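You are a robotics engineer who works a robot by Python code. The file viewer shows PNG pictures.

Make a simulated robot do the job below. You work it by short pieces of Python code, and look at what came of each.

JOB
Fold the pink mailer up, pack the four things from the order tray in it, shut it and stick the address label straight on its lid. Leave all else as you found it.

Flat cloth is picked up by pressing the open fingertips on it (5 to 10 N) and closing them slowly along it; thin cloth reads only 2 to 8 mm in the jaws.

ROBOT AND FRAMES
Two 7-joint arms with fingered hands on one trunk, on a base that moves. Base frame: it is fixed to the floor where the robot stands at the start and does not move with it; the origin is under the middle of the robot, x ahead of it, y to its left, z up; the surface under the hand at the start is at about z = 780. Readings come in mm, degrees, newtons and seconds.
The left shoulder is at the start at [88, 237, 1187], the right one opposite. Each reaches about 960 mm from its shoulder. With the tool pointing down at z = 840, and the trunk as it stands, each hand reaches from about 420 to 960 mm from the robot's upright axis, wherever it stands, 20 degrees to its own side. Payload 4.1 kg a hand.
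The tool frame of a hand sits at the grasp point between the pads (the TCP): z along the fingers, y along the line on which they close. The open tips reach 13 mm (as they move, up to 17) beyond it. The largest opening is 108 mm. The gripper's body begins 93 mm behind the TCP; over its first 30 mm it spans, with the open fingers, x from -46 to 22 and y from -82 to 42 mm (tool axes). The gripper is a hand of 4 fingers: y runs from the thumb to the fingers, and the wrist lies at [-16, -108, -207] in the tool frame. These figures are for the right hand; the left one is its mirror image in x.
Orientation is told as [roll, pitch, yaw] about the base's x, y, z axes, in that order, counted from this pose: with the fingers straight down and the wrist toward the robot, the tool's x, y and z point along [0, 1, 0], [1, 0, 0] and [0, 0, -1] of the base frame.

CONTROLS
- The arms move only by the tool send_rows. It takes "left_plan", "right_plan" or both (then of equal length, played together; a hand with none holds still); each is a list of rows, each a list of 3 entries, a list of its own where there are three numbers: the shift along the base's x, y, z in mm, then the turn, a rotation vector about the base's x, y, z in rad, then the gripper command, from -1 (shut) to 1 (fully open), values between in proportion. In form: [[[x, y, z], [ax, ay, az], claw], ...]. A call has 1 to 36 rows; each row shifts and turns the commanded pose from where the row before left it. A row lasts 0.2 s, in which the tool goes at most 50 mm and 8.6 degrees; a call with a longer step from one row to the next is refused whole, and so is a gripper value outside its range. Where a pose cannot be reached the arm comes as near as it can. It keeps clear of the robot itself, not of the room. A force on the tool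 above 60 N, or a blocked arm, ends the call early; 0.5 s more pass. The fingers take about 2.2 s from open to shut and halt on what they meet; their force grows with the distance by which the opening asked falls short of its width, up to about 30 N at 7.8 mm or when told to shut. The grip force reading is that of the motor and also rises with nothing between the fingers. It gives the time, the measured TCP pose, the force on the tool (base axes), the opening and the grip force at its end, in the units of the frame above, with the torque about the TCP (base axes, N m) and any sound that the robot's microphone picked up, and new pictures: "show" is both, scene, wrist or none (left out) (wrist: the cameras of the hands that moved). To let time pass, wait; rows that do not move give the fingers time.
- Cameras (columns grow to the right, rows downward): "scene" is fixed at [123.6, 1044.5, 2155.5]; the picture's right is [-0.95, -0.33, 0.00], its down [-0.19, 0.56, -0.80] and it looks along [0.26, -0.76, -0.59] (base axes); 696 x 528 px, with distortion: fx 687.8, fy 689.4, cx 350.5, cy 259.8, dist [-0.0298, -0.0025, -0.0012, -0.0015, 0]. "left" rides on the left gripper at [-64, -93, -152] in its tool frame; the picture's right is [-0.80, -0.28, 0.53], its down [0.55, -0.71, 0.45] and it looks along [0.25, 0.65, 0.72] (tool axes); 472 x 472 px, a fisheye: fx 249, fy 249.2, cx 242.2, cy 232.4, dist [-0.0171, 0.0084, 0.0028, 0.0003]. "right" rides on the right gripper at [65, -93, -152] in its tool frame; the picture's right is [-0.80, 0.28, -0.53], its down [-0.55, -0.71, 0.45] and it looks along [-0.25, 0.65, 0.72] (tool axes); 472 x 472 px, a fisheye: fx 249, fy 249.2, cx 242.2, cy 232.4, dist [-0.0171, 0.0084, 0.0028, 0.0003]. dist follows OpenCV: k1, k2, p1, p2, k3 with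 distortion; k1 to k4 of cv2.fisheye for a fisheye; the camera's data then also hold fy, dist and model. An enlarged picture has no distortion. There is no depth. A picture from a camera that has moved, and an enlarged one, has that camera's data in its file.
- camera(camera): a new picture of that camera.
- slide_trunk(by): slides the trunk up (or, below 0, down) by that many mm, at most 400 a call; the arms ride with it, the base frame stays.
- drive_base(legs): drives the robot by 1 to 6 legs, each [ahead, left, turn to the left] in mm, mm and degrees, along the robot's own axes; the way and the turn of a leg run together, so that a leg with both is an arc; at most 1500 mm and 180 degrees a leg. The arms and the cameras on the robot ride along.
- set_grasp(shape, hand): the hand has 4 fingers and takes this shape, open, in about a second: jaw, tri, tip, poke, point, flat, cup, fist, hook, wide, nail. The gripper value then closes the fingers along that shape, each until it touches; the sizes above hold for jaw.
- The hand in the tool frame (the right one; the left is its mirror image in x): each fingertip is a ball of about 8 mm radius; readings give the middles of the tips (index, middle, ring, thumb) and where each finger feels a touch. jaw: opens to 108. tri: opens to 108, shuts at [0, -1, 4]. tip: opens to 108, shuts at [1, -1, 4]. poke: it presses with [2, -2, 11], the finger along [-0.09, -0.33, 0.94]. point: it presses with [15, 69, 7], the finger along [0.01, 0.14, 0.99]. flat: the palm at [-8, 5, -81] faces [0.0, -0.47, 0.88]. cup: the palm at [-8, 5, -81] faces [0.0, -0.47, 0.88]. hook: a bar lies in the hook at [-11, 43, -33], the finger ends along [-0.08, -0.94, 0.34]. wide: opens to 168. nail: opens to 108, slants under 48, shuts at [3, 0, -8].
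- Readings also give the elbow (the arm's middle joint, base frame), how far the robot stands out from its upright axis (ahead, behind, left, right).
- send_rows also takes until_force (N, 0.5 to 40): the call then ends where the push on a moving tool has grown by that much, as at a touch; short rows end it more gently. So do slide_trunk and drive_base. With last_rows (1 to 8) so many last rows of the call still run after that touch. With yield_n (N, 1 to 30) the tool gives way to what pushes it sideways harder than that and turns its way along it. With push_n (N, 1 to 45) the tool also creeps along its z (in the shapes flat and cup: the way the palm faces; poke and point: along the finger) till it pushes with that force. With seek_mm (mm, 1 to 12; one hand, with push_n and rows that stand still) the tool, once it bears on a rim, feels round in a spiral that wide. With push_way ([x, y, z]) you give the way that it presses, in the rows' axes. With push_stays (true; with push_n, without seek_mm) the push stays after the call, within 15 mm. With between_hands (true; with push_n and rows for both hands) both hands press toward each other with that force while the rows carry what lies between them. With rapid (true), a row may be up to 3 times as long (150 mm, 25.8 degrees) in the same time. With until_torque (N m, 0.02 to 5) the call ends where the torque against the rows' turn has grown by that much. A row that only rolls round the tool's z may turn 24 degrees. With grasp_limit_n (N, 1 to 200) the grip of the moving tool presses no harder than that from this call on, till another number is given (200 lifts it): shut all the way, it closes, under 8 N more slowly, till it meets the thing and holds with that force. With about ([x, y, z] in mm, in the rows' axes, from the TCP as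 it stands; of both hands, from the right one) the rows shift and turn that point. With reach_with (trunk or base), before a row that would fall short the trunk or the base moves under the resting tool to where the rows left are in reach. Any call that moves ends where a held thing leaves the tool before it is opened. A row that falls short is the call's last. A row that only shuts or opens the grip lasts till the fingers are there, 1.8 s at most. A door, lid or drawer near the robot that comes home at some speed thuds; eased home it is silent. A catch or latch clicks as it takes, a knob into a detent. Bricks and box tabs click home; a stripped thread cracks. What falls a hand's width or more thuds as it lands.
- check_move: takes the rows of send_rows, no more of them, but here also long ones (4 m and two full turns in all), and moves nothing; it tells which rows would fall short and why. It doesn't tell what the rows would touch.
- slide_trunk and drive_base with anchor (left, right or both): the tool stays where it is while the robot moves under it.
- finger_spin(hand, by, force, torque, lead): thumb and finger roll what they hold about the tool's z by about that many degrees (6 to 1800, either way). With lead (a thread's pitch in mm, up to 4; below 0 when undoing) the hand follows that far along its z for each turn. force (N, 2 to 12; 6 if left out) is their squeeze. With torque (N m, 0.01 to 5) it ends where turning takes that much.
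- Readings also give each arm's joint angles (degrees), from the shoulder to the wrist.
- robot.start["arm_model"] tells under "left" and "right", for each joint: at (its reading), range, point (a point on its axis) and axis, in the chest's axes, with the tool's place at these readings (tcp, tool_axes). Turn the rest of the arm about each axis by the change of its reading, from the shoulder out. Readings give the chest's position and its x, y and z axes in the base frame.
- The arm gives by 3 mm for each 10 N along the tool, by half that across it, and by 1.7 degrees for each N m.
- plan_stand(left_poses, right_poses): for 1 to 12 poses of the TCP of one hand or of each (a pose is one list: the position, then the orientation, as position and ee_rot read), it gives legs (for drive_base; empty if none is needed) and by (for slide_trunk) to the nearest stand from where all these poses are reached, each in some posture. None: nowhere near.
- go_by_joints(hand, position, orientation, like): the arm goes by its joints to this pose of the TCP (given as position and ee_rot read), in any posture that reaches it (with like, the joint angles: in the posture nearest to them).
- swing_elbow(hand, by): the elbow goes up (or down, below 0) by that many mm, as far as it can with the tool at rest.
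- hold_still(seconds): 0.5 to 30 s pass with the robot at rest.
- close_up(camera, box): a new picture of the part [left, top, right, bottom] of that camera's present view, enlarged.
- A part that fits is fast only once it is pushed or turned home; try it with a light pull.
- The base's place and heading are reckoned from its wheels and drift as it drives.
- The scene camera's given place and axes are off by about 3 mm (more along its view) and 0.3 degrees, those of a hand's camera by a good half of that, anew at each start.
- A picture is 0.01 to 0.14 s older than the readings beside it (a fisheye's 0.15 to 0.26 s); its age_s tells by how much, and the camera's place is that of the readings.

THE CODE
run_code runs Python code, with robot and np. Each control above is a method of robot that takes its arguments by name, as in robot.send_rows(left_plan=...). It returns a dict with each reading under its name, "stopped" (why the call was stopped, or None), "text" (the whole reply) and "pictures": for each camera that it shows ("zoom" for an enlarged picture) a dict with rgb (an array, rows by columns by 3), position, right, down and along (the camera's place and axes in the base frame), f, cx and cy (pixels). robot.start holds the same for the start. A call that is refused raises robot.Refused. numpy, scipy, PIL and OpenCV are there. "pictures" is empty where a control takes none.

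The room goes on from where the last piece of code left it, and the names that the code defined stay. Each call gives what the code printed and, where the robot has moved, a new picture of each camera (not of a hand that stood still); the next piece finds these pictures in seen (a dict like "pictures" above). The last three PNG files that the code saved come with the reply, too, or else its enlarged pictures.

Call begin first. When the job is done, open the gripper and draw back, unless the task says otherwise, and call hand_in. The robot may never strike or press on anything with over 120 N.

Request:
begin()

```text
The code runs in /workdir/runs/start0.
time: 0.0
left_position: [659.6, 132.3, 1017.3]
left_ee_rot: [0.1, 0.1, 0.0]
left_contact_force: [0.0, 0.1, 0.2]
left_wrist_torque: [0.03, -0.04, -0.01]
left_gripper_width: 107.7
left_grip_force: 0.1
left_shape: jaw
left_fingertips: [[-8.7, 61.4, 3.7], [9.4, 61.0, 4.0], [28.3, 62.2, 0.1], [7.2, -61.4, 1.9]]
left_joint angles: [54.9, 35.8, -37.1, 116.3, 37.2, -105.9, 60.9]
left_elbow: [402.9, 395.0, 1035.1]
right_position: [494.9, -459.3, 1058.2]
right_ee_rot: [0.2, 0.1, 0.1]
right_contact_force: [-0.6, 1.1, 0.1]
right_wrist_torque: [0.02, 0.01, 0.01]
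right_gripper_width: 107.9
right_grip_force: 0.0
right_shape: jaw
right_fingertips: [[8.5, 61.6, 4.0], [-10.0, 61.8, 4.3], [-28.5, 61.7, -0.2], [-6.6, -61.4, 2.1]]
right_joint angles: [-4.5, 144.6, -29.2, 131.0, 43.6, -3.7, 90.9]
right_elbow: [113.8, -473.8, 1477.3]
trunk travel left (down, up): [-684.0, 256.0]
robot x, y, heading: [-1.3, -1.7, -0.1]
stands out: [743.0, 289.0, 471.0, 556.0]
chest position: [3.6, -2.2, 1178.5]
chest axes: [[1.0, 0.0, -0.0034], [0.0, 1.0, 0.001], [0.0034, -0.001, 1.0]]
at 0 s; pictures: scene, right, left
```

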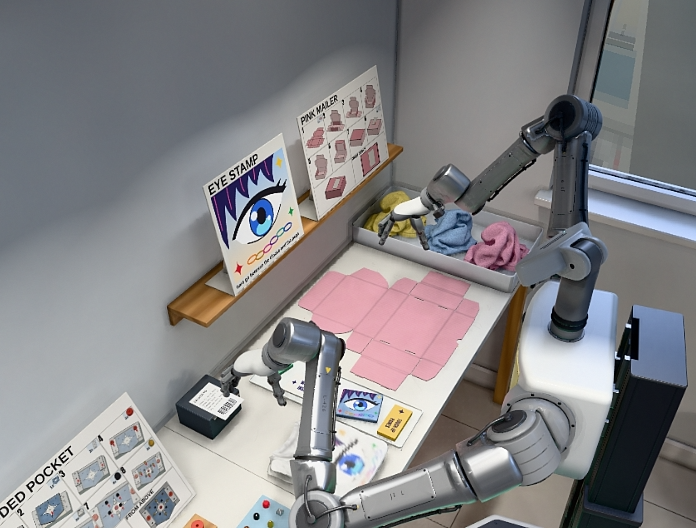

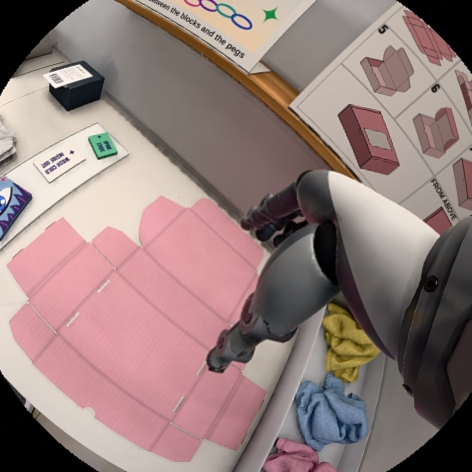

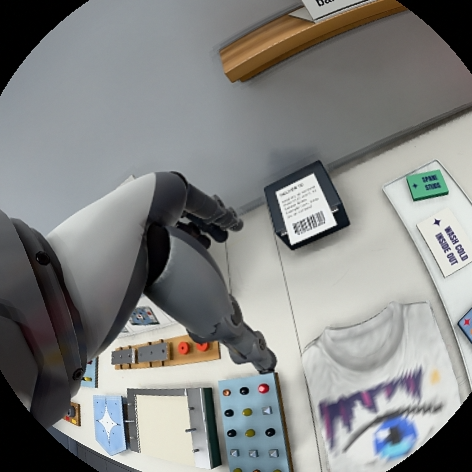

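```python
from PIL import Image
import cv2, os
print(robot.start.keys())
def save(p,name,scale=1):
    im=Image.fromarray(p['rgb'])
    if scale!=1: im=im.resize((int(im.width*scale),int(im.height*scale)),Image.LANCZOS)
    im.save(name)
r=robot.close_up(camera='scene',box=[285,55,405,225]); save(r['pictures']['zoom'],'a.png'); print(r['pictures']['zoom']['rgb'].shape, {k:v for k,v in r['pictures']['zoom'].items() if k!='rgb'})
r=robot.close_up(camera='scene',box=[280,250,500,410]); save(r['pictures']['zoom'],'b.png')
r=robot.close_up(camera='scene',box=[160,340,440,528]); save(r['pictures']['zoom'],'c.png')
print(r['text'])
print(robot.start['arm_model'])
```

```text
dict_keys(['stopped', 'text', 'time', 'left_position', 'left_ee_rot', 'left_contact_force', 'left_wrist_torque', 'left_gripper_width', 'left_grip_force', 'left_shape', 'left_fingertips', 'left_joint angles', 'left_elbow', 'right_position', 'right_ee_rot', 'right_contact_force', 'right_wrist_torque', 'right_gripper_width', 'right_grip_force', 'right_shape', 'right_fingertips', 'right_joint angles', 'right_elbow', 'trunk travel left (down, up)', 'robot x, y, heading', 'stands out', 'chest position', 'chest axes', 'pictures', 'arm_model'])
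(524, 696, 3) {'position': array([ 123.6, 1044.5, 2155.5]), 'right': array([-0.9454, -0.3259,  0.    ]), 'down': array([-0.1934,  0.5611, -0.8048]), 'along': array([ 0.2623, -0.7609, -0.5935]), 'f': 2117.9, 'cx': 364.6, 'cy': 630.3, 'age_s': 0.091}
2.47 times; it has an f, cx and cy of its own
{'left': {'at': [54.86, 35.78, -37.12, 116.34, 37.2, -105.94, 60.87], 'range': [[-66.0, 170.0], [-23.0, 147.0], [-147.0, 147.0], [2.0, 144.0], [-164.0, 164.0], [-115.0, 115.0], [-172.0, 172.0]], 'point': [[66.0, 166.8, 0.4], [83.7, 237.7, 9.2], [172.9, 291.1, -39.6], [400.4, 393.6, -142.4], [452.8, 308.2, -96.4], [544.5, 151.6, 51.0], [577.8, 151.6, 7.2]], 'axis': [[0.001, -0.9556, -0.2946], [0.573, -0.2409, 0.7834], [-0.7765, -0.4654, 0.4248], [-0.1366, -0.5338, -0.8345], [-0.2067, 0.8392, -0.5029], [-0.6946, -0.4879, -0.5287], [-0.6058, 0.0004, 0.7956]], 'slides': [False, False, False, False, False, False, False], 'tcp': [653.8, 135.3, -155.4], 'tool_axes': [[-0.0007, 1.0, -0.0011], [1.0, 0.0007, 0.005], [0.005, -0.0011, -1.0]]}, 'right': {'at': [-4.54, 144.62, -29.24, 131.02, 43.56, -3.72, 90.95], 'range': [[-66.0, 170.0], [-23.0, 147.0], [-147.0, 147.0], [2.0, 144.0], [-164.0, 164.0], [-115.0, 115.0], [-172.0, 172.0]], 'point': [[66.0, -164.5, 0.7], [64.2, -238.1, 0.8], [69.4, -304.6, 94.3], [108.1, -472.9, 301.7], [190.4, -488.6, 230.1], [377.9, -473.1, 91.3], [411.2, -473.1, 47.6]], 'axis': [[-0.001, -0.9551, 0.2964], [-0.9971, 0.0235, 0.0722], [0.0453, -0.5787, 0.8143], [0.5402, 0.6999, 0.4674], [0.6043, 0.064, -0.7942], [0.795, 0.0169, 0.6063], [0.6064, -0.0008, -0.7951]], 'slides': [False, False, False, False, False, False, False], 'tcp': [487.3, -457.1, -115.0], 'tool_axes': [[0.0002, 1.0, -0.0009], [1.0, -0.0002, 0.0058], [0.0058, -0.0009, -1.0]]}}
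at 0 s; pictures: a.png, b.png, c.png
```

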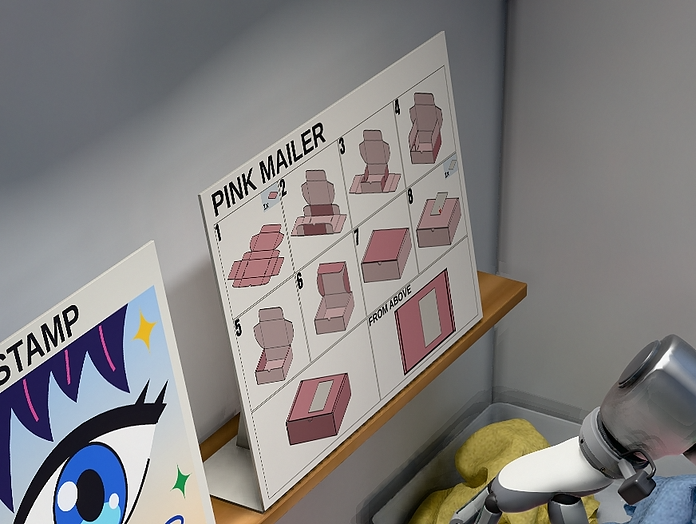

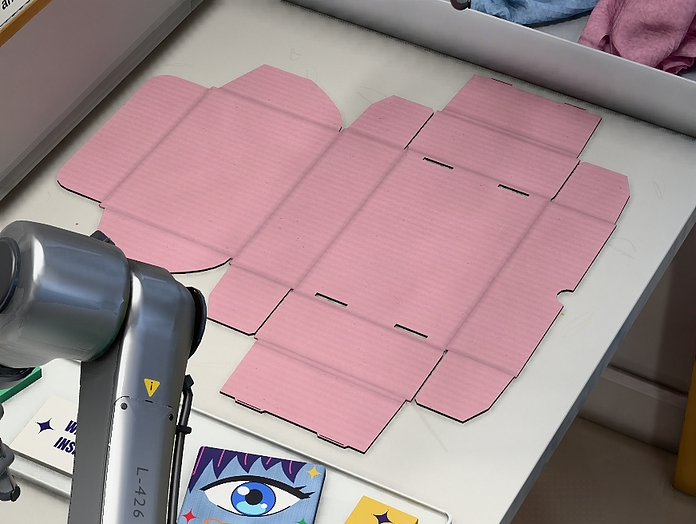

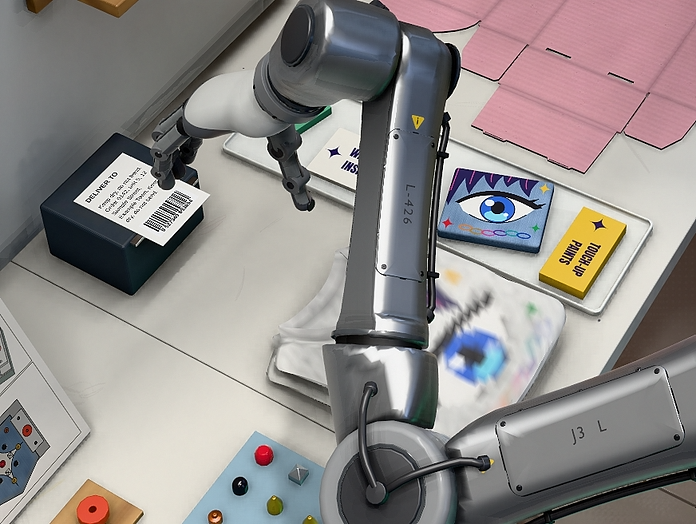

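```python
r=robot.close_up(camera='scene',box=[300,95,360,155]); save(r['pictures']['zoom'],'a.png',1.3)
r=robot.close_up(camera='scene',box=[335,75,395,145]); save(r['pictures']['zoom'],'b.png',1.3)
r=robot.close_up(camera='scene',box=[305,130,395,210]); save(r['pictures']['zoom'],'c.png',1.3)
```

```text
at 0 s; pictures: a.png, b.png, c.png
```

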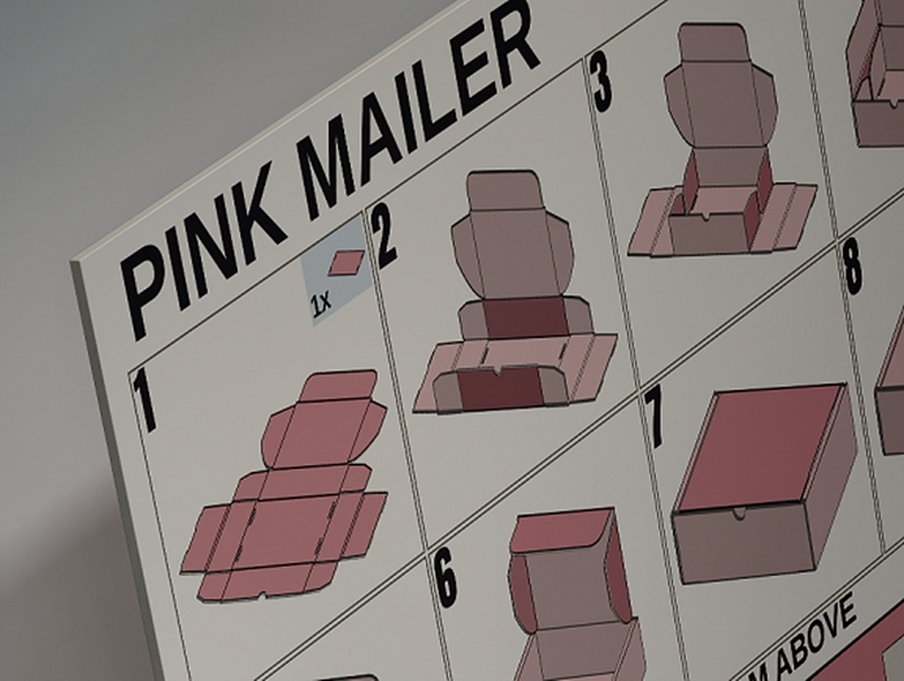

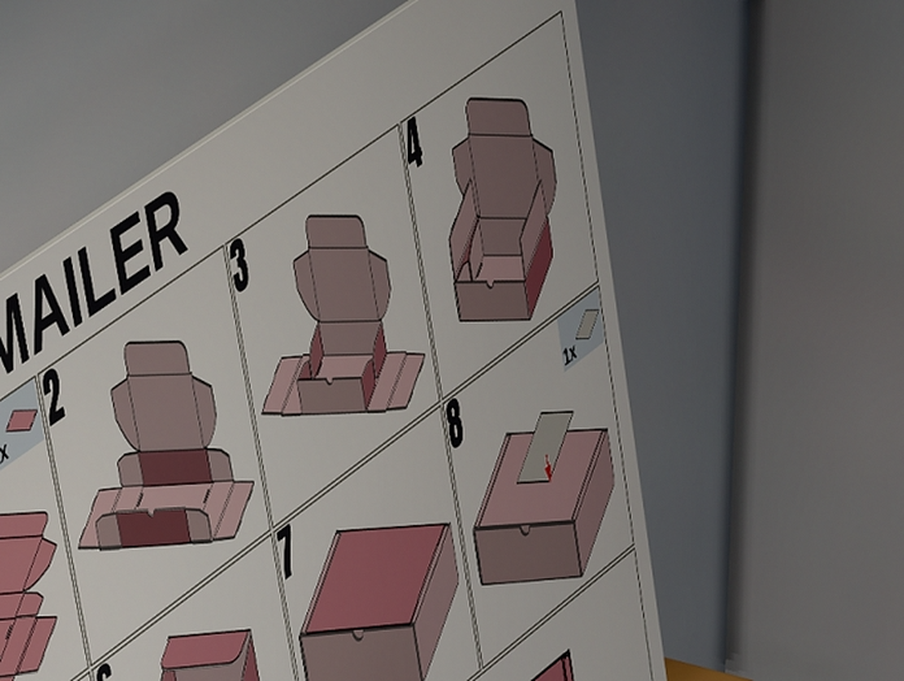

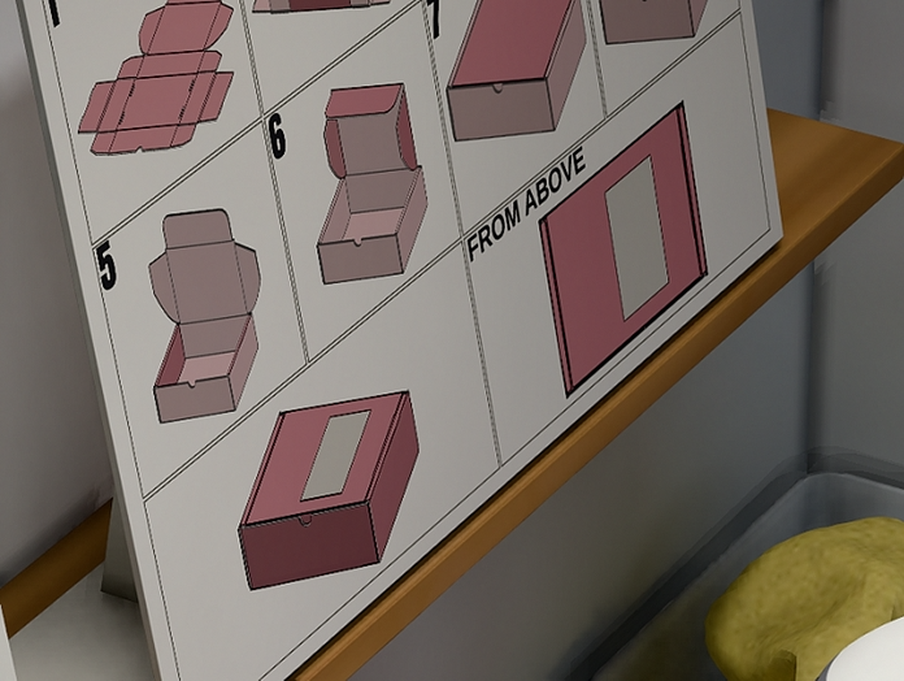

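```python
import numpy as np, cv2, time
from scipy.spatial.transform import Rotation as Rot
np.set_printoptions(precision=1,suppress=True,linewidth=160)
for k,p in robot.start['pictures'].items(): print(k,{a:b for a,b in p.items() if a!='rgb'})
def camR(p): return np.array([p['right'],p['down'],p['along']],float)
def proj(p,P):
    P=np.asarray(P,float); sh=P.shape[:-1]; X=(P.reshape(-1,3)-p['position'])@camR(p).T
    f=p['f']; fy=p.get('fy',f); d=p.get('dist'); m=p.get('model')
    if d is None:
        u=X[:,0]/X[:,2]; v=X[:,1]/X[:,2]
    elif 'fish' in str(m):
        r=np.hypot(X[:,0],X[:,1])+1e-12; th=np.arctan2(r,X[:,2])
        td=th*(1+d[0]*th**2+d[1]*th**4+d[2]*th**6+d[3]*th**8); u=X[:,0]/r*td; v=X[:,1]/r*td
    else:
        x=X[:,0]/X[:,2]; y=X[:,1]/X[:,2]; r2=x*x+y*y; k=1+d[0]*r2+d[1]*r2**2+d[4]*r2**3
        u=x*k+2*d[2]*x*y+d[3]*(r2+2*x*x); v=y*k+d[2]*(r2+2*y*y)+2*d[3]*x*y
    return np.stack([f*u+p['cx'],fy*v+p['cy']],-1).reshape(sh+(2,))
def ray(p,uv):
    f=p['f']; fy=p.get('fy',f); d=p.get('dist'); m=p.get('model')
    u=(uv[0]-p['cx'])/f; v=(uv[1]-p['cy'])/fy
    if d is None: X=np.array([u,v,1])
    elif 'fish' in str(m):
        td=np.hypot(u,v); th=td
        for i in range(20): th=td/(1+d[0]*th**2+d[1]*th**4+d[2]*th**6+d[3]*th**8)
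        X=np.array([u/td*np.sin(th),v/td*np.sin(th),np.cos(th)])
    else:
        x=cv2.undistortPoints(np.array([[[u,v]]],float),np.eye(3),np.array(d,float))[0,0]; X=np.array([x[0],x[1],1])
    D=camR(p).T@X; return np.array(p['position'],float),D/np.linalg.norm(D)
def onz(p,uv,z):
    o,d=ray(p,uv); return o+d*(z-o[2])/d[2]
def onplane(p,uv,P0,n):
    o,d=ray(p,uv); n=np.array(n,float); return o+d*((np.array(P0)-o)@n)/(d@n)
def tri(*obs):
    A=np.zeros((3,3));b=np.zeros(3)
    for p,uv in obs:
        o,d=ray(p,uv);M=np.eye(3)-np.outer(d,d);A+=M;b+=M@o
    P=np.linalg.solve(A,b); e=[np.linalg.norm(np.cross(P-ray(p,uv)[0],ray(p,uv)[1])) for p,uv in obs]
    return P,np.array(e)
def ortho(p,x0,x1,y0,y1,z,s=1.5,name=None,grid=50):
    # picture up = +x, left = +y
    xs=x1-np.arange(int((x1-x0)*s))/s; ys=y1-np.arange(int((y1-y0)*s))/s
    Y,X=np.meshgrid(ys,xs); uv=proj(p,np.stack([X,Y,np.full_like(X,z)],-1)).astype(np.float32)
    im=cv2.remap(p['rgb'],uv[...,0],uv[...,1],cv2.INTER_CUBIC)
    if grid:
        ov=im.copy()
        for x in np.arange(np.ceil(x0/grid)*grid,x1,grid):
            r=int(round((x1-x)*s)); cv2.line(ov,(0,r),(im.shape[1],r),(0,120,255),1)
        for y in np.arange(np.ceil(y0/grid)*grid,y1,grid):
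            c=int(round((y1-y)*s)); cv2.line(ov,(c,0),(c,im.shape[0]),(0,120,255),1)
        im=cv2.addWeighted(im,.7,ov,.3,0)
        for x in np.arange(np.ceil(x0/grid)*grid,x1,grid):
            r=int(round((x1-x)*s)); cv2.putText(im,str(int(x)),(2,r-2),0,.4,(0,0,255),1,cv2.LINE_AA)
        for y in np.arange(np.ceil(y0/grid)*grid,y1,grid):
            c=int(round((y1-y)*s)); cv2.putText(im,str(int(y)),(c+2,12),0,.4,(0,0,255),1,cv2.LINE_AA)
    if name: Image.fromarray(im).save(name)
    return im
zs=robot.close_up(camera='scene',box=[280,250,500,410])['pictures']['zoom']
ortho(zs,300,900,-650,-50,780,1.7,'a.png')
ortho(robot.start['pictures']['right'],300,900,-650,-50,780,1.7,'b.png')
ortho(robot.camera(camera='scene')['pictures']['scene'],250,1000,-800,500,780,.9,'c.png',100)
```

```text
scene {'position': array([ 123.6, 1044.5, 2155.5]), 'right': array([-0.9, -0.3,  0. ]), 'down': array([-0.2,  0.6, -0.8]), 'along': array([ 0.3, -0.8, -0.6]), 'f': 687.8, 'cx': 350.5, 'cy': 259.8, 'fy': 689.4, 'dist': array([-0., -0., -0., -0.,  0.]), 'model': 'radial', 'age_s': 0.091}
right {'position': array([ 403.1, -394.6, 1208.8]), 'right': array([ 0.3, -0.8,  0.5]), 'down': array([-0.7, -0.5, -0.4]), 'along': array([ 0.6, -0.2, -0.7]), 'f': 249.0, 'cx': 242.2, 'cy': 232.4, 'fy': 249.2, 'dist': array([-0.,  0.,  0.,  0.]), 'model': 'fisheye', 'age_s': 0.241}
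left {'position': array([ 566.7,   69.5, 1169. ]), 'right': array([-0.3, -0.8, -0.5]), 'down': array([-0.7,  0.5, -0.4]), 'along': array([ 0.6,  0.3, -0.7]), 'f': 249.0, 'cx': 242.2, 'cy': 232.4, 'fy': 249.2, 'dist': array([-0.,  0.,  0.,  0.]), 'model': 'fisheye', 'age_s': 0.194}
at 0 s; pictures: a.png, b.png, c.png
```

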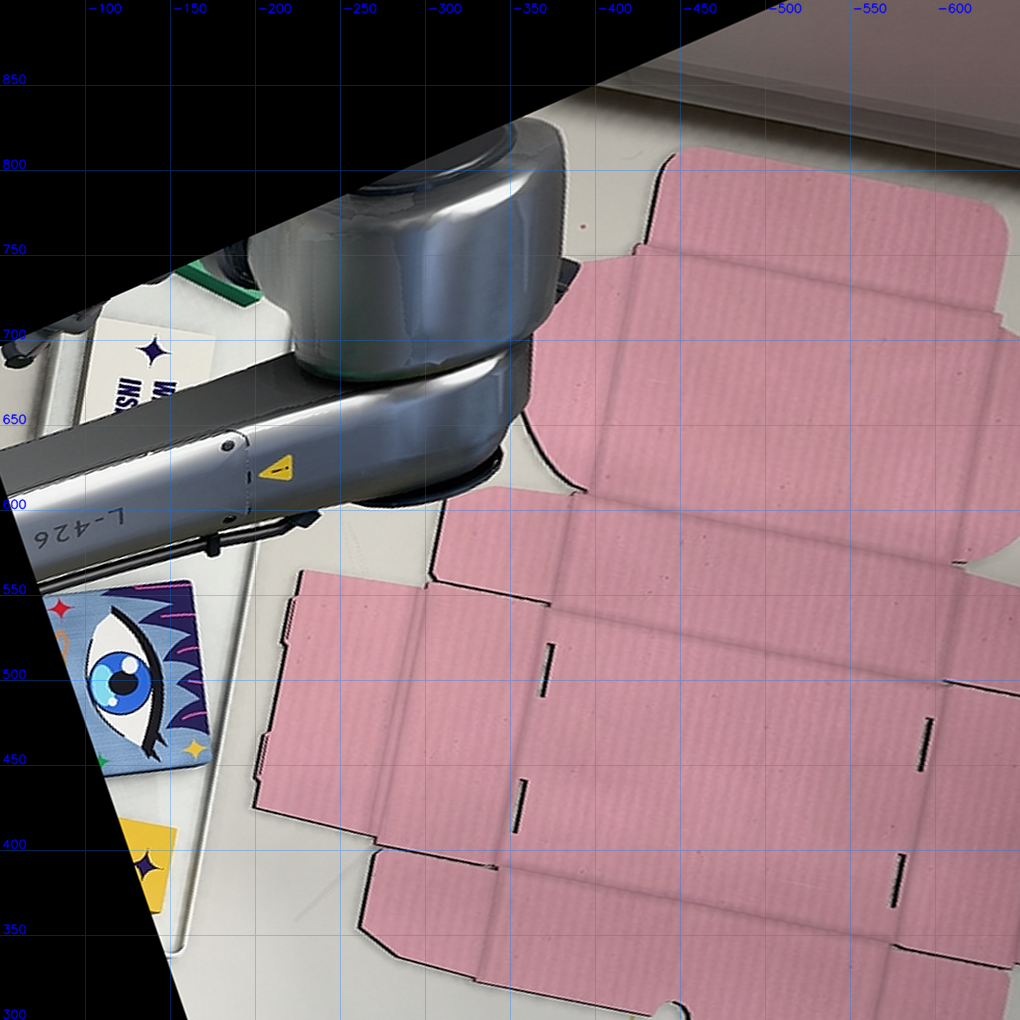

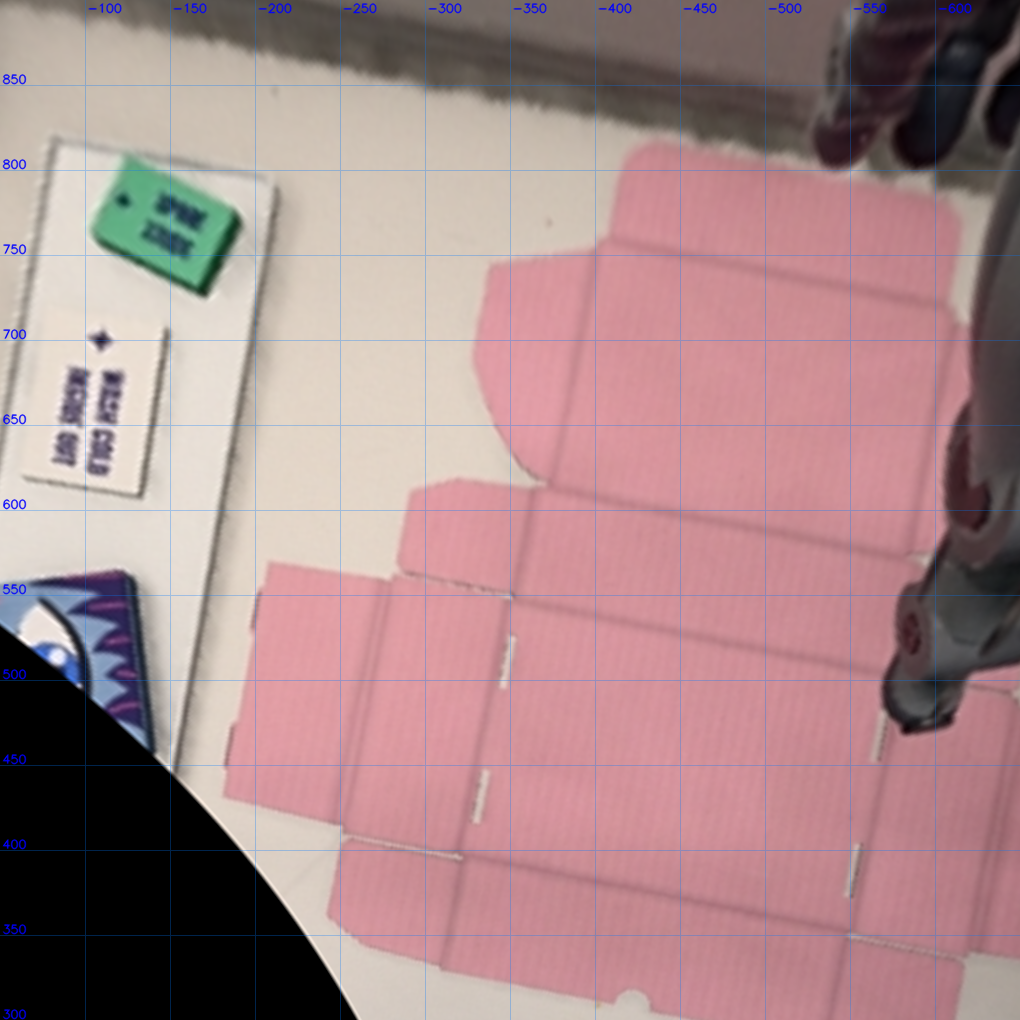

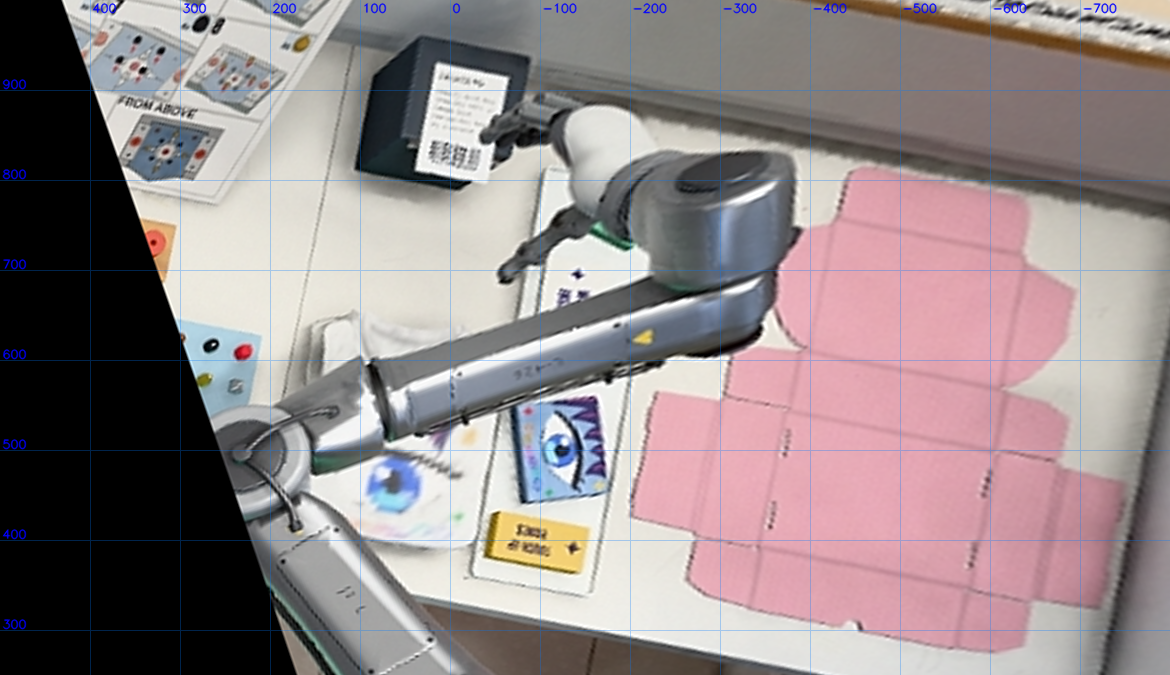

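```python
np.set_printoptions(precision=2,suppress=True,linewidth=160)
pr=robot.start['pictures']['right']
def o2w(px,py,x1,y1,s,z): return np.array([x1-py/s,y1-px/s,z])
pairs=[((548,670),(508,662)),((520,806),(481,796)),((925,745),(880,735)),((899,880),(854,870)),((302,570),(268,562)),((254,807),(224,796)),((583,227),(549,222))]
for a,b in pairs:
    A=o2w(*a,900,-50,1.7,780);B=o2w(*b,900,-50,1.7,780)
    print(tri((zs,proj(zs,A)),(pr,proj(pr,B))))
r=robot.camera(camera='scene'); save(r['pictures']['scene'],'a.png',1.8)
r=robot.close_up(camera='right',box=[280,0,472,230]); save(r['pictures']['zoom'],'b.png',1.3)
r=robot.close_up(camera='left',box=[250,140,472,340]); save(r['pictures']['zoom'],'c.png',1.6)
```

```text
(array([ 502.69, -351.2 ,  801.19]), array([2.56, 2.56]))
(array([ 426.15, -336.3 ,  799.12]), array([4.41, 4.41]))
(array([ 458.17, -554.59,  813.25]), array([4.49, 4.49]))
(array([ 383.15, -544.36,  807.06]), array([6.29, 6.29]))
(array([ 561.74, -214.39,  795.11]), array([1.76, 1.76]))
(array([ 426.87, -188.48,  792.18]), array([4.16, 4.16]))
(array([ 757.09, -374.1 ,  796.77]), array([1.53, 1.53]))
at 0 s; pictures: a.png, b.png, c.png
```

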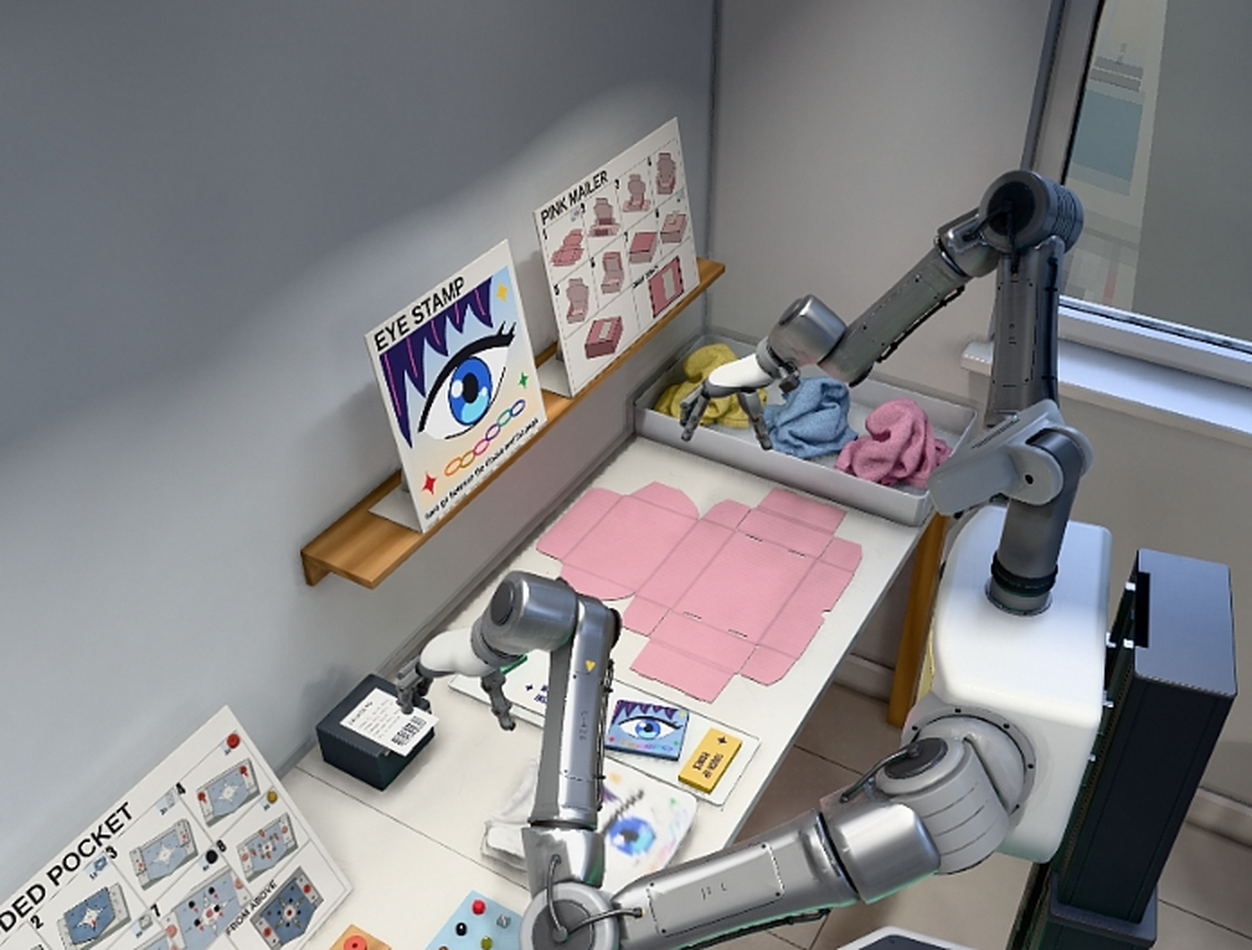

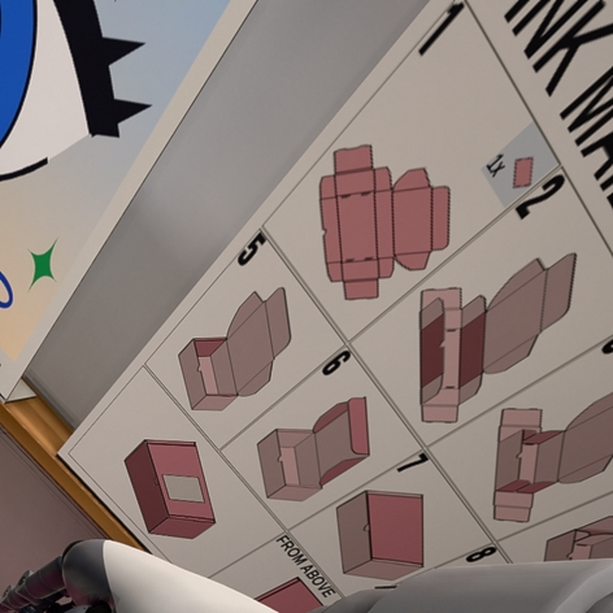

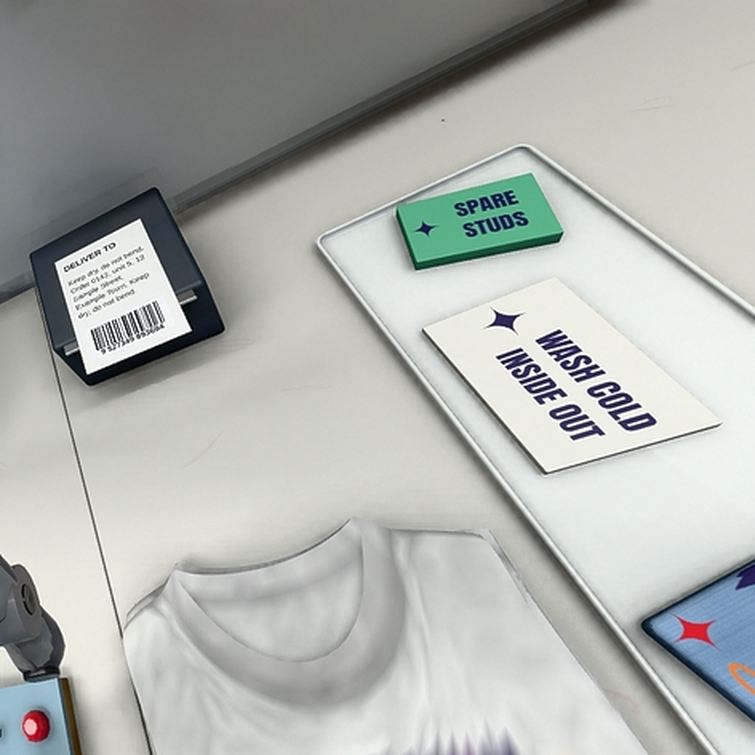

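```python
ps=robot.camera(camera='scene')['pictures']['scene']
ortho(ps,-900,900,-1400,400,0,.5,'a.png',200)
a=np.radians(-11.3); U=np.array([np.cos(a),np.sin(a),0]); V=np.array([-np.sin(a),np.cos(a),0])
def uvz(P): P=np.asarray(P); return np.array([P@U,P@V,P[2]])
for n,px,z in [('baseboard floor',(1230/1.8,838/1.8),0),('baseboard floor2',(870/1.8,695/1.8),0),('leg',(893/1.8,722/1.8),0),('table front',(740/1.8,830/1.8),780),('table front2',(900/1.8,560/1.8),780),('bin corner',(920/1.8,522/1.8),780),('bin corner2',(637/1.8,433/1.8),780)]:
    print(n,uvz(onz(ps,px,z)))
pl=robot.start['pictures']['left']
print('shelf corner',[uvz(x) if i==0 else x for i,x in enumerate(tri((ps,(372/1.8,583/1.8)),(pl,(224,68))))])
print('shelf corner wall',[uvz(x) if i==0 else x for i,x in enumerate(tri((ps,(302/1.8,551/1.8)),(pl,(220,49))))])
print('card corner',[uvz(x) if i==0 else x for i,x in enumerate(tri((ps,(571/1.8,398/1.8)),(pr,(289,104))))])
print(robot.plan_stand(right_poses=[[450,-450,800,0,0,-11],[380,-600,800,0,0,60]],left_poses=[[450,-400,800,0,0,-11],[400,-250,800,0,0,-80]]))
```

```text
baseboard floor [-360.89 -979.04    0.  ]
baseboard floor2 [ 451.09 -981.77    0.  ]
leg [ 373.9  -929.46    0.  ]
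table front [317.8   71.35 780.  ]
table front2 [ 328.57 -564.7   780.  ]
bin corner [ 334.24 -680.35  780.  ]
bin corner2 [ 905.15 -665.48  780.  ]
shelf corner [array([ 790.4 ,  203.69, 1106.68]), array([3.81, 3.81])]
shelf corner wall [array([ 910.26,  202.67, 1104.68]), array([5.97, 5.97])]
card corner [array([ 796.86, -275.45, 1111.38]), array([4.76, 4.76])]
{'stopped': None, 'text': 'legs: [[75.0, -75.0, 0.0]]\nby: 0.0', 'legs': [[75.0, -75.0, 0.0]], 'by': 0.0, 'pictures': {}}
at 0 s; pictures: scene, a.png
```

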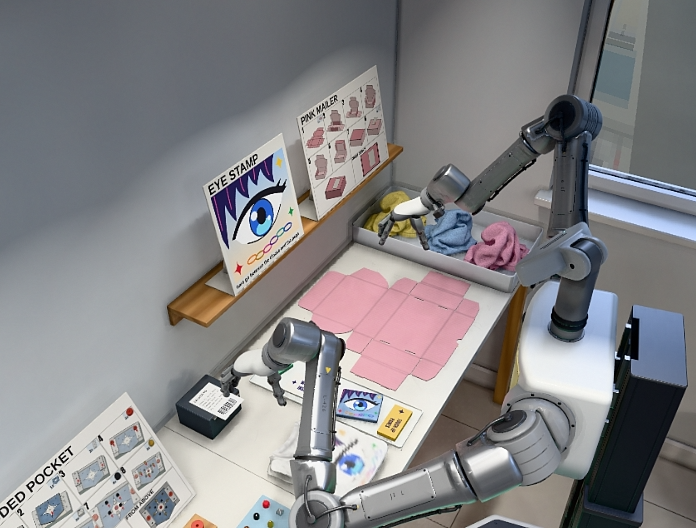

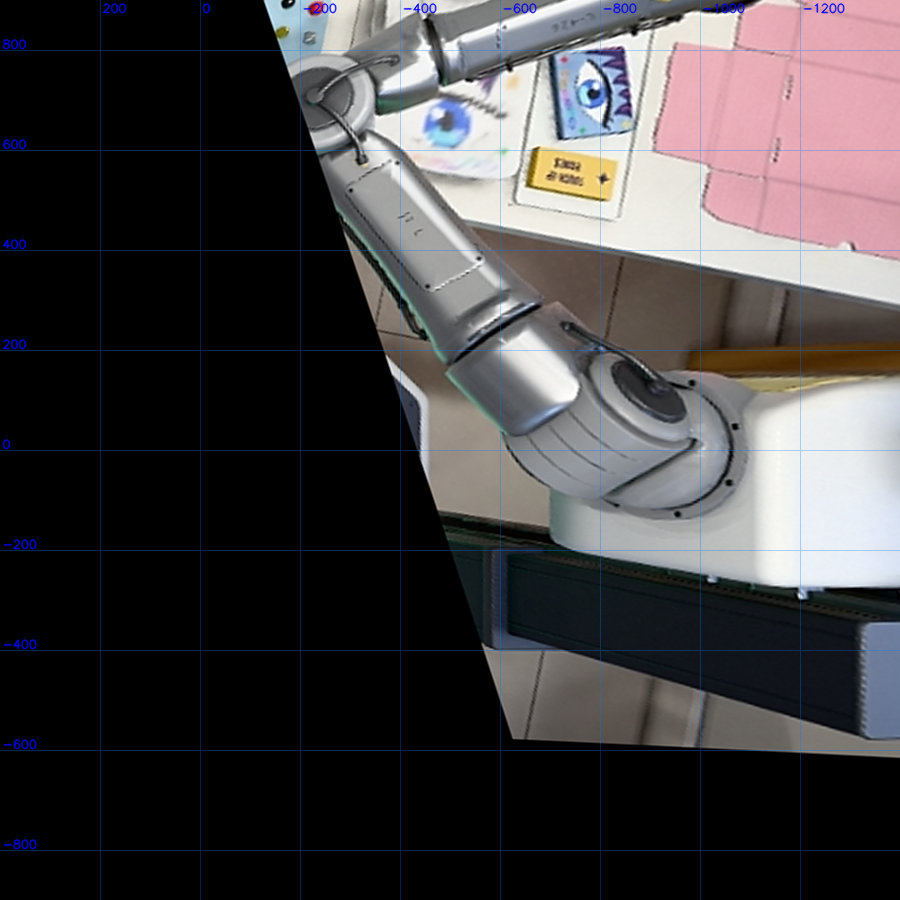

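```python
r=robot.drive_base(legs=[[-127,-229,0],[0,0,-11.3]])
print(r['text'])
```

```text
time: 3.0
left_position: [553.0, -225.3, 1017.7]
left_ee_rot: [0.0, 0.1, -11.2]
left_contact_force: [0.0, -0.3, 0.7]
left_wrist_torque: [-0.02, 0.04, -0.01]
left_gripper_width: 107.7
left_grip_force: 0.1
left_shape: jaw
left_fingertips: [[-8.7, 61.4, 3.7], [9.4, 61.0, 4.0], [28.3, 62.2, 0.1], [7.2, -61.4, 1.9]]
left_joint angles: [54.9, 35.8, -37.1, 116.3, 37.2, -106.0, 60.8]
left_elbow: [352.8, 79.6, 1034.6]
right_position: [274.8, -774.5, 1057.5]
right_ee_rot: [0.2, 0.1, -11.3]
right_contact_force: [0.4, -0.5, 0.5]
right_wrist_torque: [0.01, 0.0, -0.01]
right_gripper_width: 107.9
right_grip_force: 0.0
right_shape: jaw
right_fingertips: [[8.5, 61.6, 4.0], [-10.0, 61.8, 4.3], [-28.5, 61.7, -0.2], [-6.6, -61.4, 2.1]]
right_joint angles: [-4.6, 144.7, -29.3, 131.0, 43.6, -3.6, 90.9]
right_elbow: [-104.9, -713.1, 1480.1]
trunk travel left (down, up): [-684.0, 256.0]
robot x, y, heading: [-121.8, -226.3, -11.5]
stands out: [742.0, 289.0, 470.0, 557.0]
chest position: [-117.5, -229.7, 1177.5]
chest axes: [[0.9808, -0.195, -0.0033], [0.195, 0.9808, 0.0014], [0.0029, -0.002, 1.0]]
at 3 s; pictures: scene, right, left
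```

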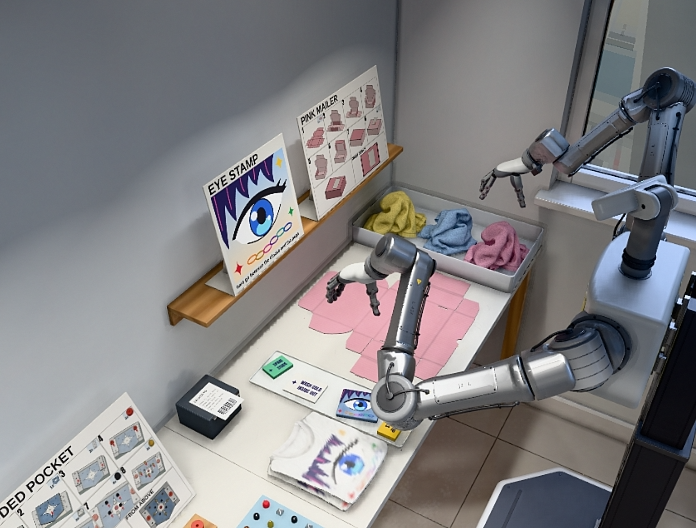

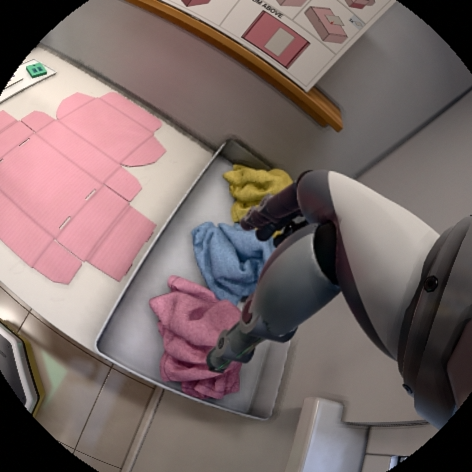

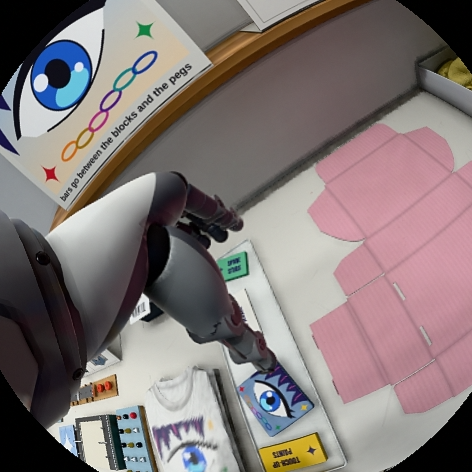

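```python
RT=Rot.from_euler('z',-11.3,degrees=True).as_matrix()
R0=np.array([[0,1,0],[1,0,0],[0,0,-1]],float).T
S={}; S.update({k:v for k,v in r.items() if k!='pictures'})
GR={'left':1.0,'right':1.0}
def upd(r):
    S.update({k:v for k,v in r.items() if k!='pictures'}); return r
def E(roll=0,pitch=0,yaw=0): return Rot.from_euler('xyz',[roll,pitch,yaw],degrees=True).as_matrix()@R0
def rpy(R): return Rot.from_matrix(R@R0.T).as_euler('xyz',degrees=True)
def Rx(a): return Rot.from_euler('x',a,degrees=True).as_matrix()
def Ry(a): return Rot.from_euler('y',a,degrees=True).as_matrix()
def Rz(a): return Rot.from_euler('z',a,degrees=True).as_matrix()
def pos(h): return RT.T@np.array(S[h+'_position'])
def ori(h): return RT.T@E(*S[h+'_ee_rot'])
def frc(h): return RT.T@np.array(S[h+'_contact_force'])
def tips(h): return pos(h)+np.array(S[h+'_fingertips'])@ori(h).T
def st(h=None):
    for h in ([h] if h else ['left','right']):
        print(h[0].upper(),'p',pos(h).round(1),'rpy',rpy(ori(h)).round(1),'F',frc(h).round(1),'w',S[h+'_gripper_width'],'gf',S[h+'_grip_force'],S[h+'_shape'],'elb',(RT.T@np.array(S[h+'_elbow'])).round(0),'q',np.round(S[h+'_joint angles']).astype(int))
KNOWN=set(S.keys())
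def rep(r):
    upd(r)
    ex={k:v for k,v in r.items() if k not in KNOWN and k!='pictures'}
    if r.get('stopped'): print('STOPPED:',r['stopped'])
    if ex: print('extra',ex)
    L=[l for l in r['text'].split('\n') if l.split(':')[0] not in r]
    if L: print('txt',L)
    return r
def mkrows(p0,Ra,way,g0,step=40,ang=7.5):
    # way: list of (p,R,g or None, nmin)
    rows=[];p=np.array(p0,float);R=Ra;g=g0
    for w in way:
        p1=p if w[0] is None else np.array(w[0],float); R1=R if w[1] is None else w[1]; g1=g if len(w)<3 or w[2] is None else w[2]
        rv=Rot.from_matrix(R1@R.T).as_rotvec()
        n=max(1,int(np.ceil(np.linalg.norm(p1-p)/step)),int(np.ceil(np.degrees(np.linalg.norm(rv))/ang)),w[3] if len(w)>3 else 1)
        for i in range(n): rows.append([list(map(float,RT@(p1-p)/n)),list(map(float,RT@rv/n)),float(g1)])
        p,R,g=p1,R1,g1
    return rows
def send(plans,**kw):
    n=max(len(v) for v in plans.values())
    for h,v in plans.items():
        while len(v)<n: v.append([[0,0,0],[0,0,0],v[-1][2]])
    for i in range(0,n,36):
        r=rep(robot.send_rows(**{h+'_plan':v[i:i+36] for h,v in plans.items()},**kw))
        for h,v in plans.items(): GR[h]=v[min(i+35,n-1)][2]
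        if r['stopped']: break
    return r
def path(h,way,step=40,ang=7.5,**kw): return send({h:mkrows(pos(h),ori(h),way,GR[h],step,ang)},**kw)
def go(h,p=None,R=None,g=None,n=1,step=40,ang=7.5,**kw): return path(h,[(p,R,g,n)],step,ang,**kw)
def rel(h,d,g=None,n=1,step=40,**kw): return go(h,pos(h)+np.array(d,float),None,g,n,step,**kw)
def chk(h,way):
    rows=mkrows(pos(h),ori(h),way,GR[h],step=120,ang=25)
    return robot.check_move(**{h+'_plan':rows[:36]})['text']
def toT(p):
    q=dict(p)
    for k in ['position','right','down','along']: q[k]=RT.T@np.array(p[k],float)
    return q
def cam(c): return toT(robot.camera(camera=c)['pictures'][c])
def zoom(c,box): return toT(robot.close_up(camera=c,box=[int(b) for b in box])['pictures']['zoom'])
def gw(w): return float(np.clip(w/54-1,-1,1))
def shape(h,s): r=rep(robot.set_grasp(shape=s,hand=h)); GR[h]=1.0; return r
st()
CAL=[]
CAL.append(('left',cam('left'))); CAL.append(('right',cam('right')))
print(chk('right',[([560,-450,1000],E(0,0,0))]))
go('left',[600,-50,1000],E(0,0,0)); go('right',[560,-480,980],E(0,0,0)); st()
CAL.append(('left',cam('left'))); CAL.append(('right',cam('right')))
```

```text
L p [ 586.4 -112.6 1017.7] rpy [0.  0.1 0.1] F [ 0.1 -0.3  0.7] w 107.7 gf 0.1 jaw elb [ 330.  147. 1035.] q [  55   36  -37  116   37 -106   61]
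R p [ 421.2 -705.6 1057.5] rpy [ 0.2  0.1 -0. ] F [ 0.5 -0.4  0.5] w 107.9 gf 0.0 jaw elb [  37. -720. 1480.] q [ -5 145 -29 131  44  -4  91]
every row is in reach
right fingertips at the last pose, as now bent (base frame): [[522.0, -552.0, 997.0], [519.0, -571.0, 997.0], [515.0, -589.0, 1001.0], [399.0, -544.0, 999.0]]
extra {"left joints allow a turn about the tool's z of": [220.0, -110.0]}
extra {"right joints allow a turn about the tool's z of": [100.0, -230.0]}
L p [ 598.   -46.2 1002. ] rpy [0.  0.3 0.2] F [-0.3  0.8 -0.4] w 107.7 gf 0.1 jaw elb [ 299.  193. 1030.] q [  49   42  -33  116   38 -100   55]
R p [ 556.6 -481.8  979.4] rpy [0.1 0.1 0. ] F [ 0.7  0.5 -1. ] w 107.9 gf 0.1 jaw elb [ 255. -765. 1088.] q [ 49  59 -44 126  45 -88  66]
at 8 s; pictures: scene, right, left
```

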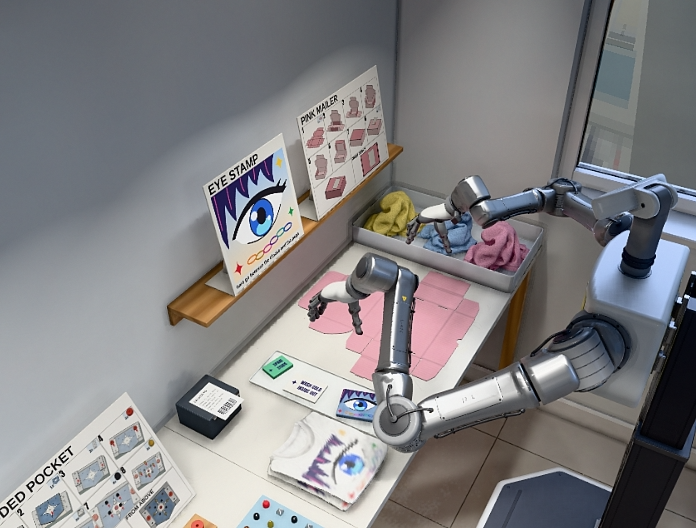

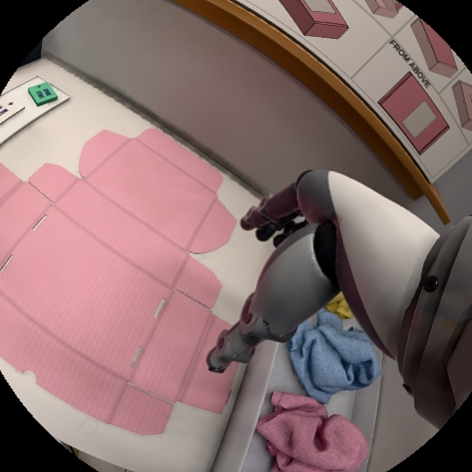

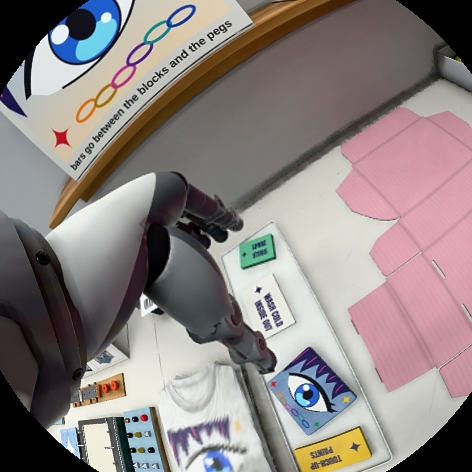

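```python
KNOWN|={"left joints allow a turn about the tool's z of","right joints allow a turn about the tool's z of"}
def still(t=0.5): return rep(robot.hold_still(seconds=t))
still(); st()
CAL[2]=('left',cam('left')); CAL[3]=('right',cam('right'))
for p,R in [([500,-480,900],E(0,0,0)),([620,-450,900],E(0,10,25)),([560,-380,940],E(0,15,-10))]:
    go('right',p,R); still(); CAL.append(('right',cam('right'))); st('right')
go('right',[500,-560,1000],E(0,0,0))
for p,R in [([520,-200,900],E(0,0,0)),([620,-230,900],E(0,10,-25)),([560,-280,940],E(0,15,10))]:
    go('left',p,R); still(); CAL.append(('left',cam('left'))); st('left')
go('left',[500,50,1000],E(0,0,0)); still(); CAL.append(('left',cam('left'))); CAL.append(('right',cam('right')))
CAL.append(('scene',zoom('scene',[240,240,500,440])))
ims=[ortho(p,330,930,-680,80,782,.45,grid=100) for c,p in CAL]
while len(ims)%4: ims.append(ims[0]*0)
Image.fromarray(np.vstack([np.hstack(ims[i:i+4]) for i in range(0,len(ims),4)])).save('a.png')
```

```text
extra {'left_mean force': [-0.22, -0.09, -0.16], 'right_mean force': [-0.17, 0.48, -0.37]}
L p [ 598.2  -46.3 1001.9] rpy [0.  0.3 0.2] F [ 0.2 -0.7  0.6] w 107.7 gf 0.2 jaw elb [ 299.  193. 1030.] q [  49   42  -33  116   38 -100   55]
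R p [ 556.7 -481.8  979.3] rpy [0.1 0.1 0. ] F [ 0.1 -0.5 -1. ] w 107.9 gf 0.0 jaw elb [ 255. -765. 1088.] q [ 49  59 -44 126  45 -88  66]
extra {'left_mean force': [0.07, 0.17, 0.63], 'right_mean force': [-0.23, 0.09, 0.08]}
R p [ 499.9 -479.2  902.8] rpy [0.1 0.1 0. ] F [-0.4  0.4  0.1] w 107.9 gf 0.0 jaw elb [ 214. -778. 1044.] q [ 39  60 -49 133  34 -86  72]
extra {'left_mean force': [0.16, -0.03, 0.07], 'right_mean force': [0.2, 0.07, -0.22]}
R p [ 619.2 -446.1  901.4] rpy [-0.2  9.6 25.3] F [-0.3 -0.5  0. ] w 107.9 gf 0.1 jaw elb [ 302. -713. 1080.] q [ 56  51 -52 103  59 -74  33]
extra {'left_mean force': [0.15, -0.16, -0.2], 'right_mean force': [-0.05, 0.18, -0.5]}
R p [ 561.4 -382.5  939.5] rpy [ -0.3  15.2 -10.3] F [-0.5  0.5 -0.3] w 107.9 gf 0.0 jaw elb [ 330. -669. 1077.] q [  60   43  -53  113   54 -100   80]
extra {'left_mean force': [-0.22, -0.18, -0.07], 'right_mean force': [0.23, -0.09, -0.3]}
L p [ 519.2 -202.5  899.4] rpy [ 0.  -0.2 -0.2] F [ 1.5  0.2 -0.4] w 107.7 gf 0.1 jaw elb [300.  97. 953.] q [  45   26  -52  120   20 -105   70]
extra {'left_mean force': [0.31, 0.16, 0.24], 'right_mean force': [-0.18, 0.29, 0.03]}
L p [ 621.7 -231.6  900.1] rpy [  0.1   9.8 -25. ] F [-0.2  0.9 -0.3] w 107.8 gf 0.1 jaw elb [ 352.   68. 1020.] q [ 59  24 -48  93  44 -86  39]
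extra {'left_mean force': [-0.15, -0.51, 0.2], 'right_mean force': [0.43, -0.1, -0.04]}
L p [ 560.4 -277.4  939.7] rpy [ 0.1 15.2 10.3] F [0.2 0.4 0.5] w 107.8 gf 0.0 jaw elb [ 366.   10. 1036.] q [  63   17  -50   98   42 -111   82]
extra {'left_mean force': [0.54, -0.11, 0.1], 'right_mean force': [0.14, 0.26, 0.12]}
at 25 s; pictures: scene, right, left, a.png
```

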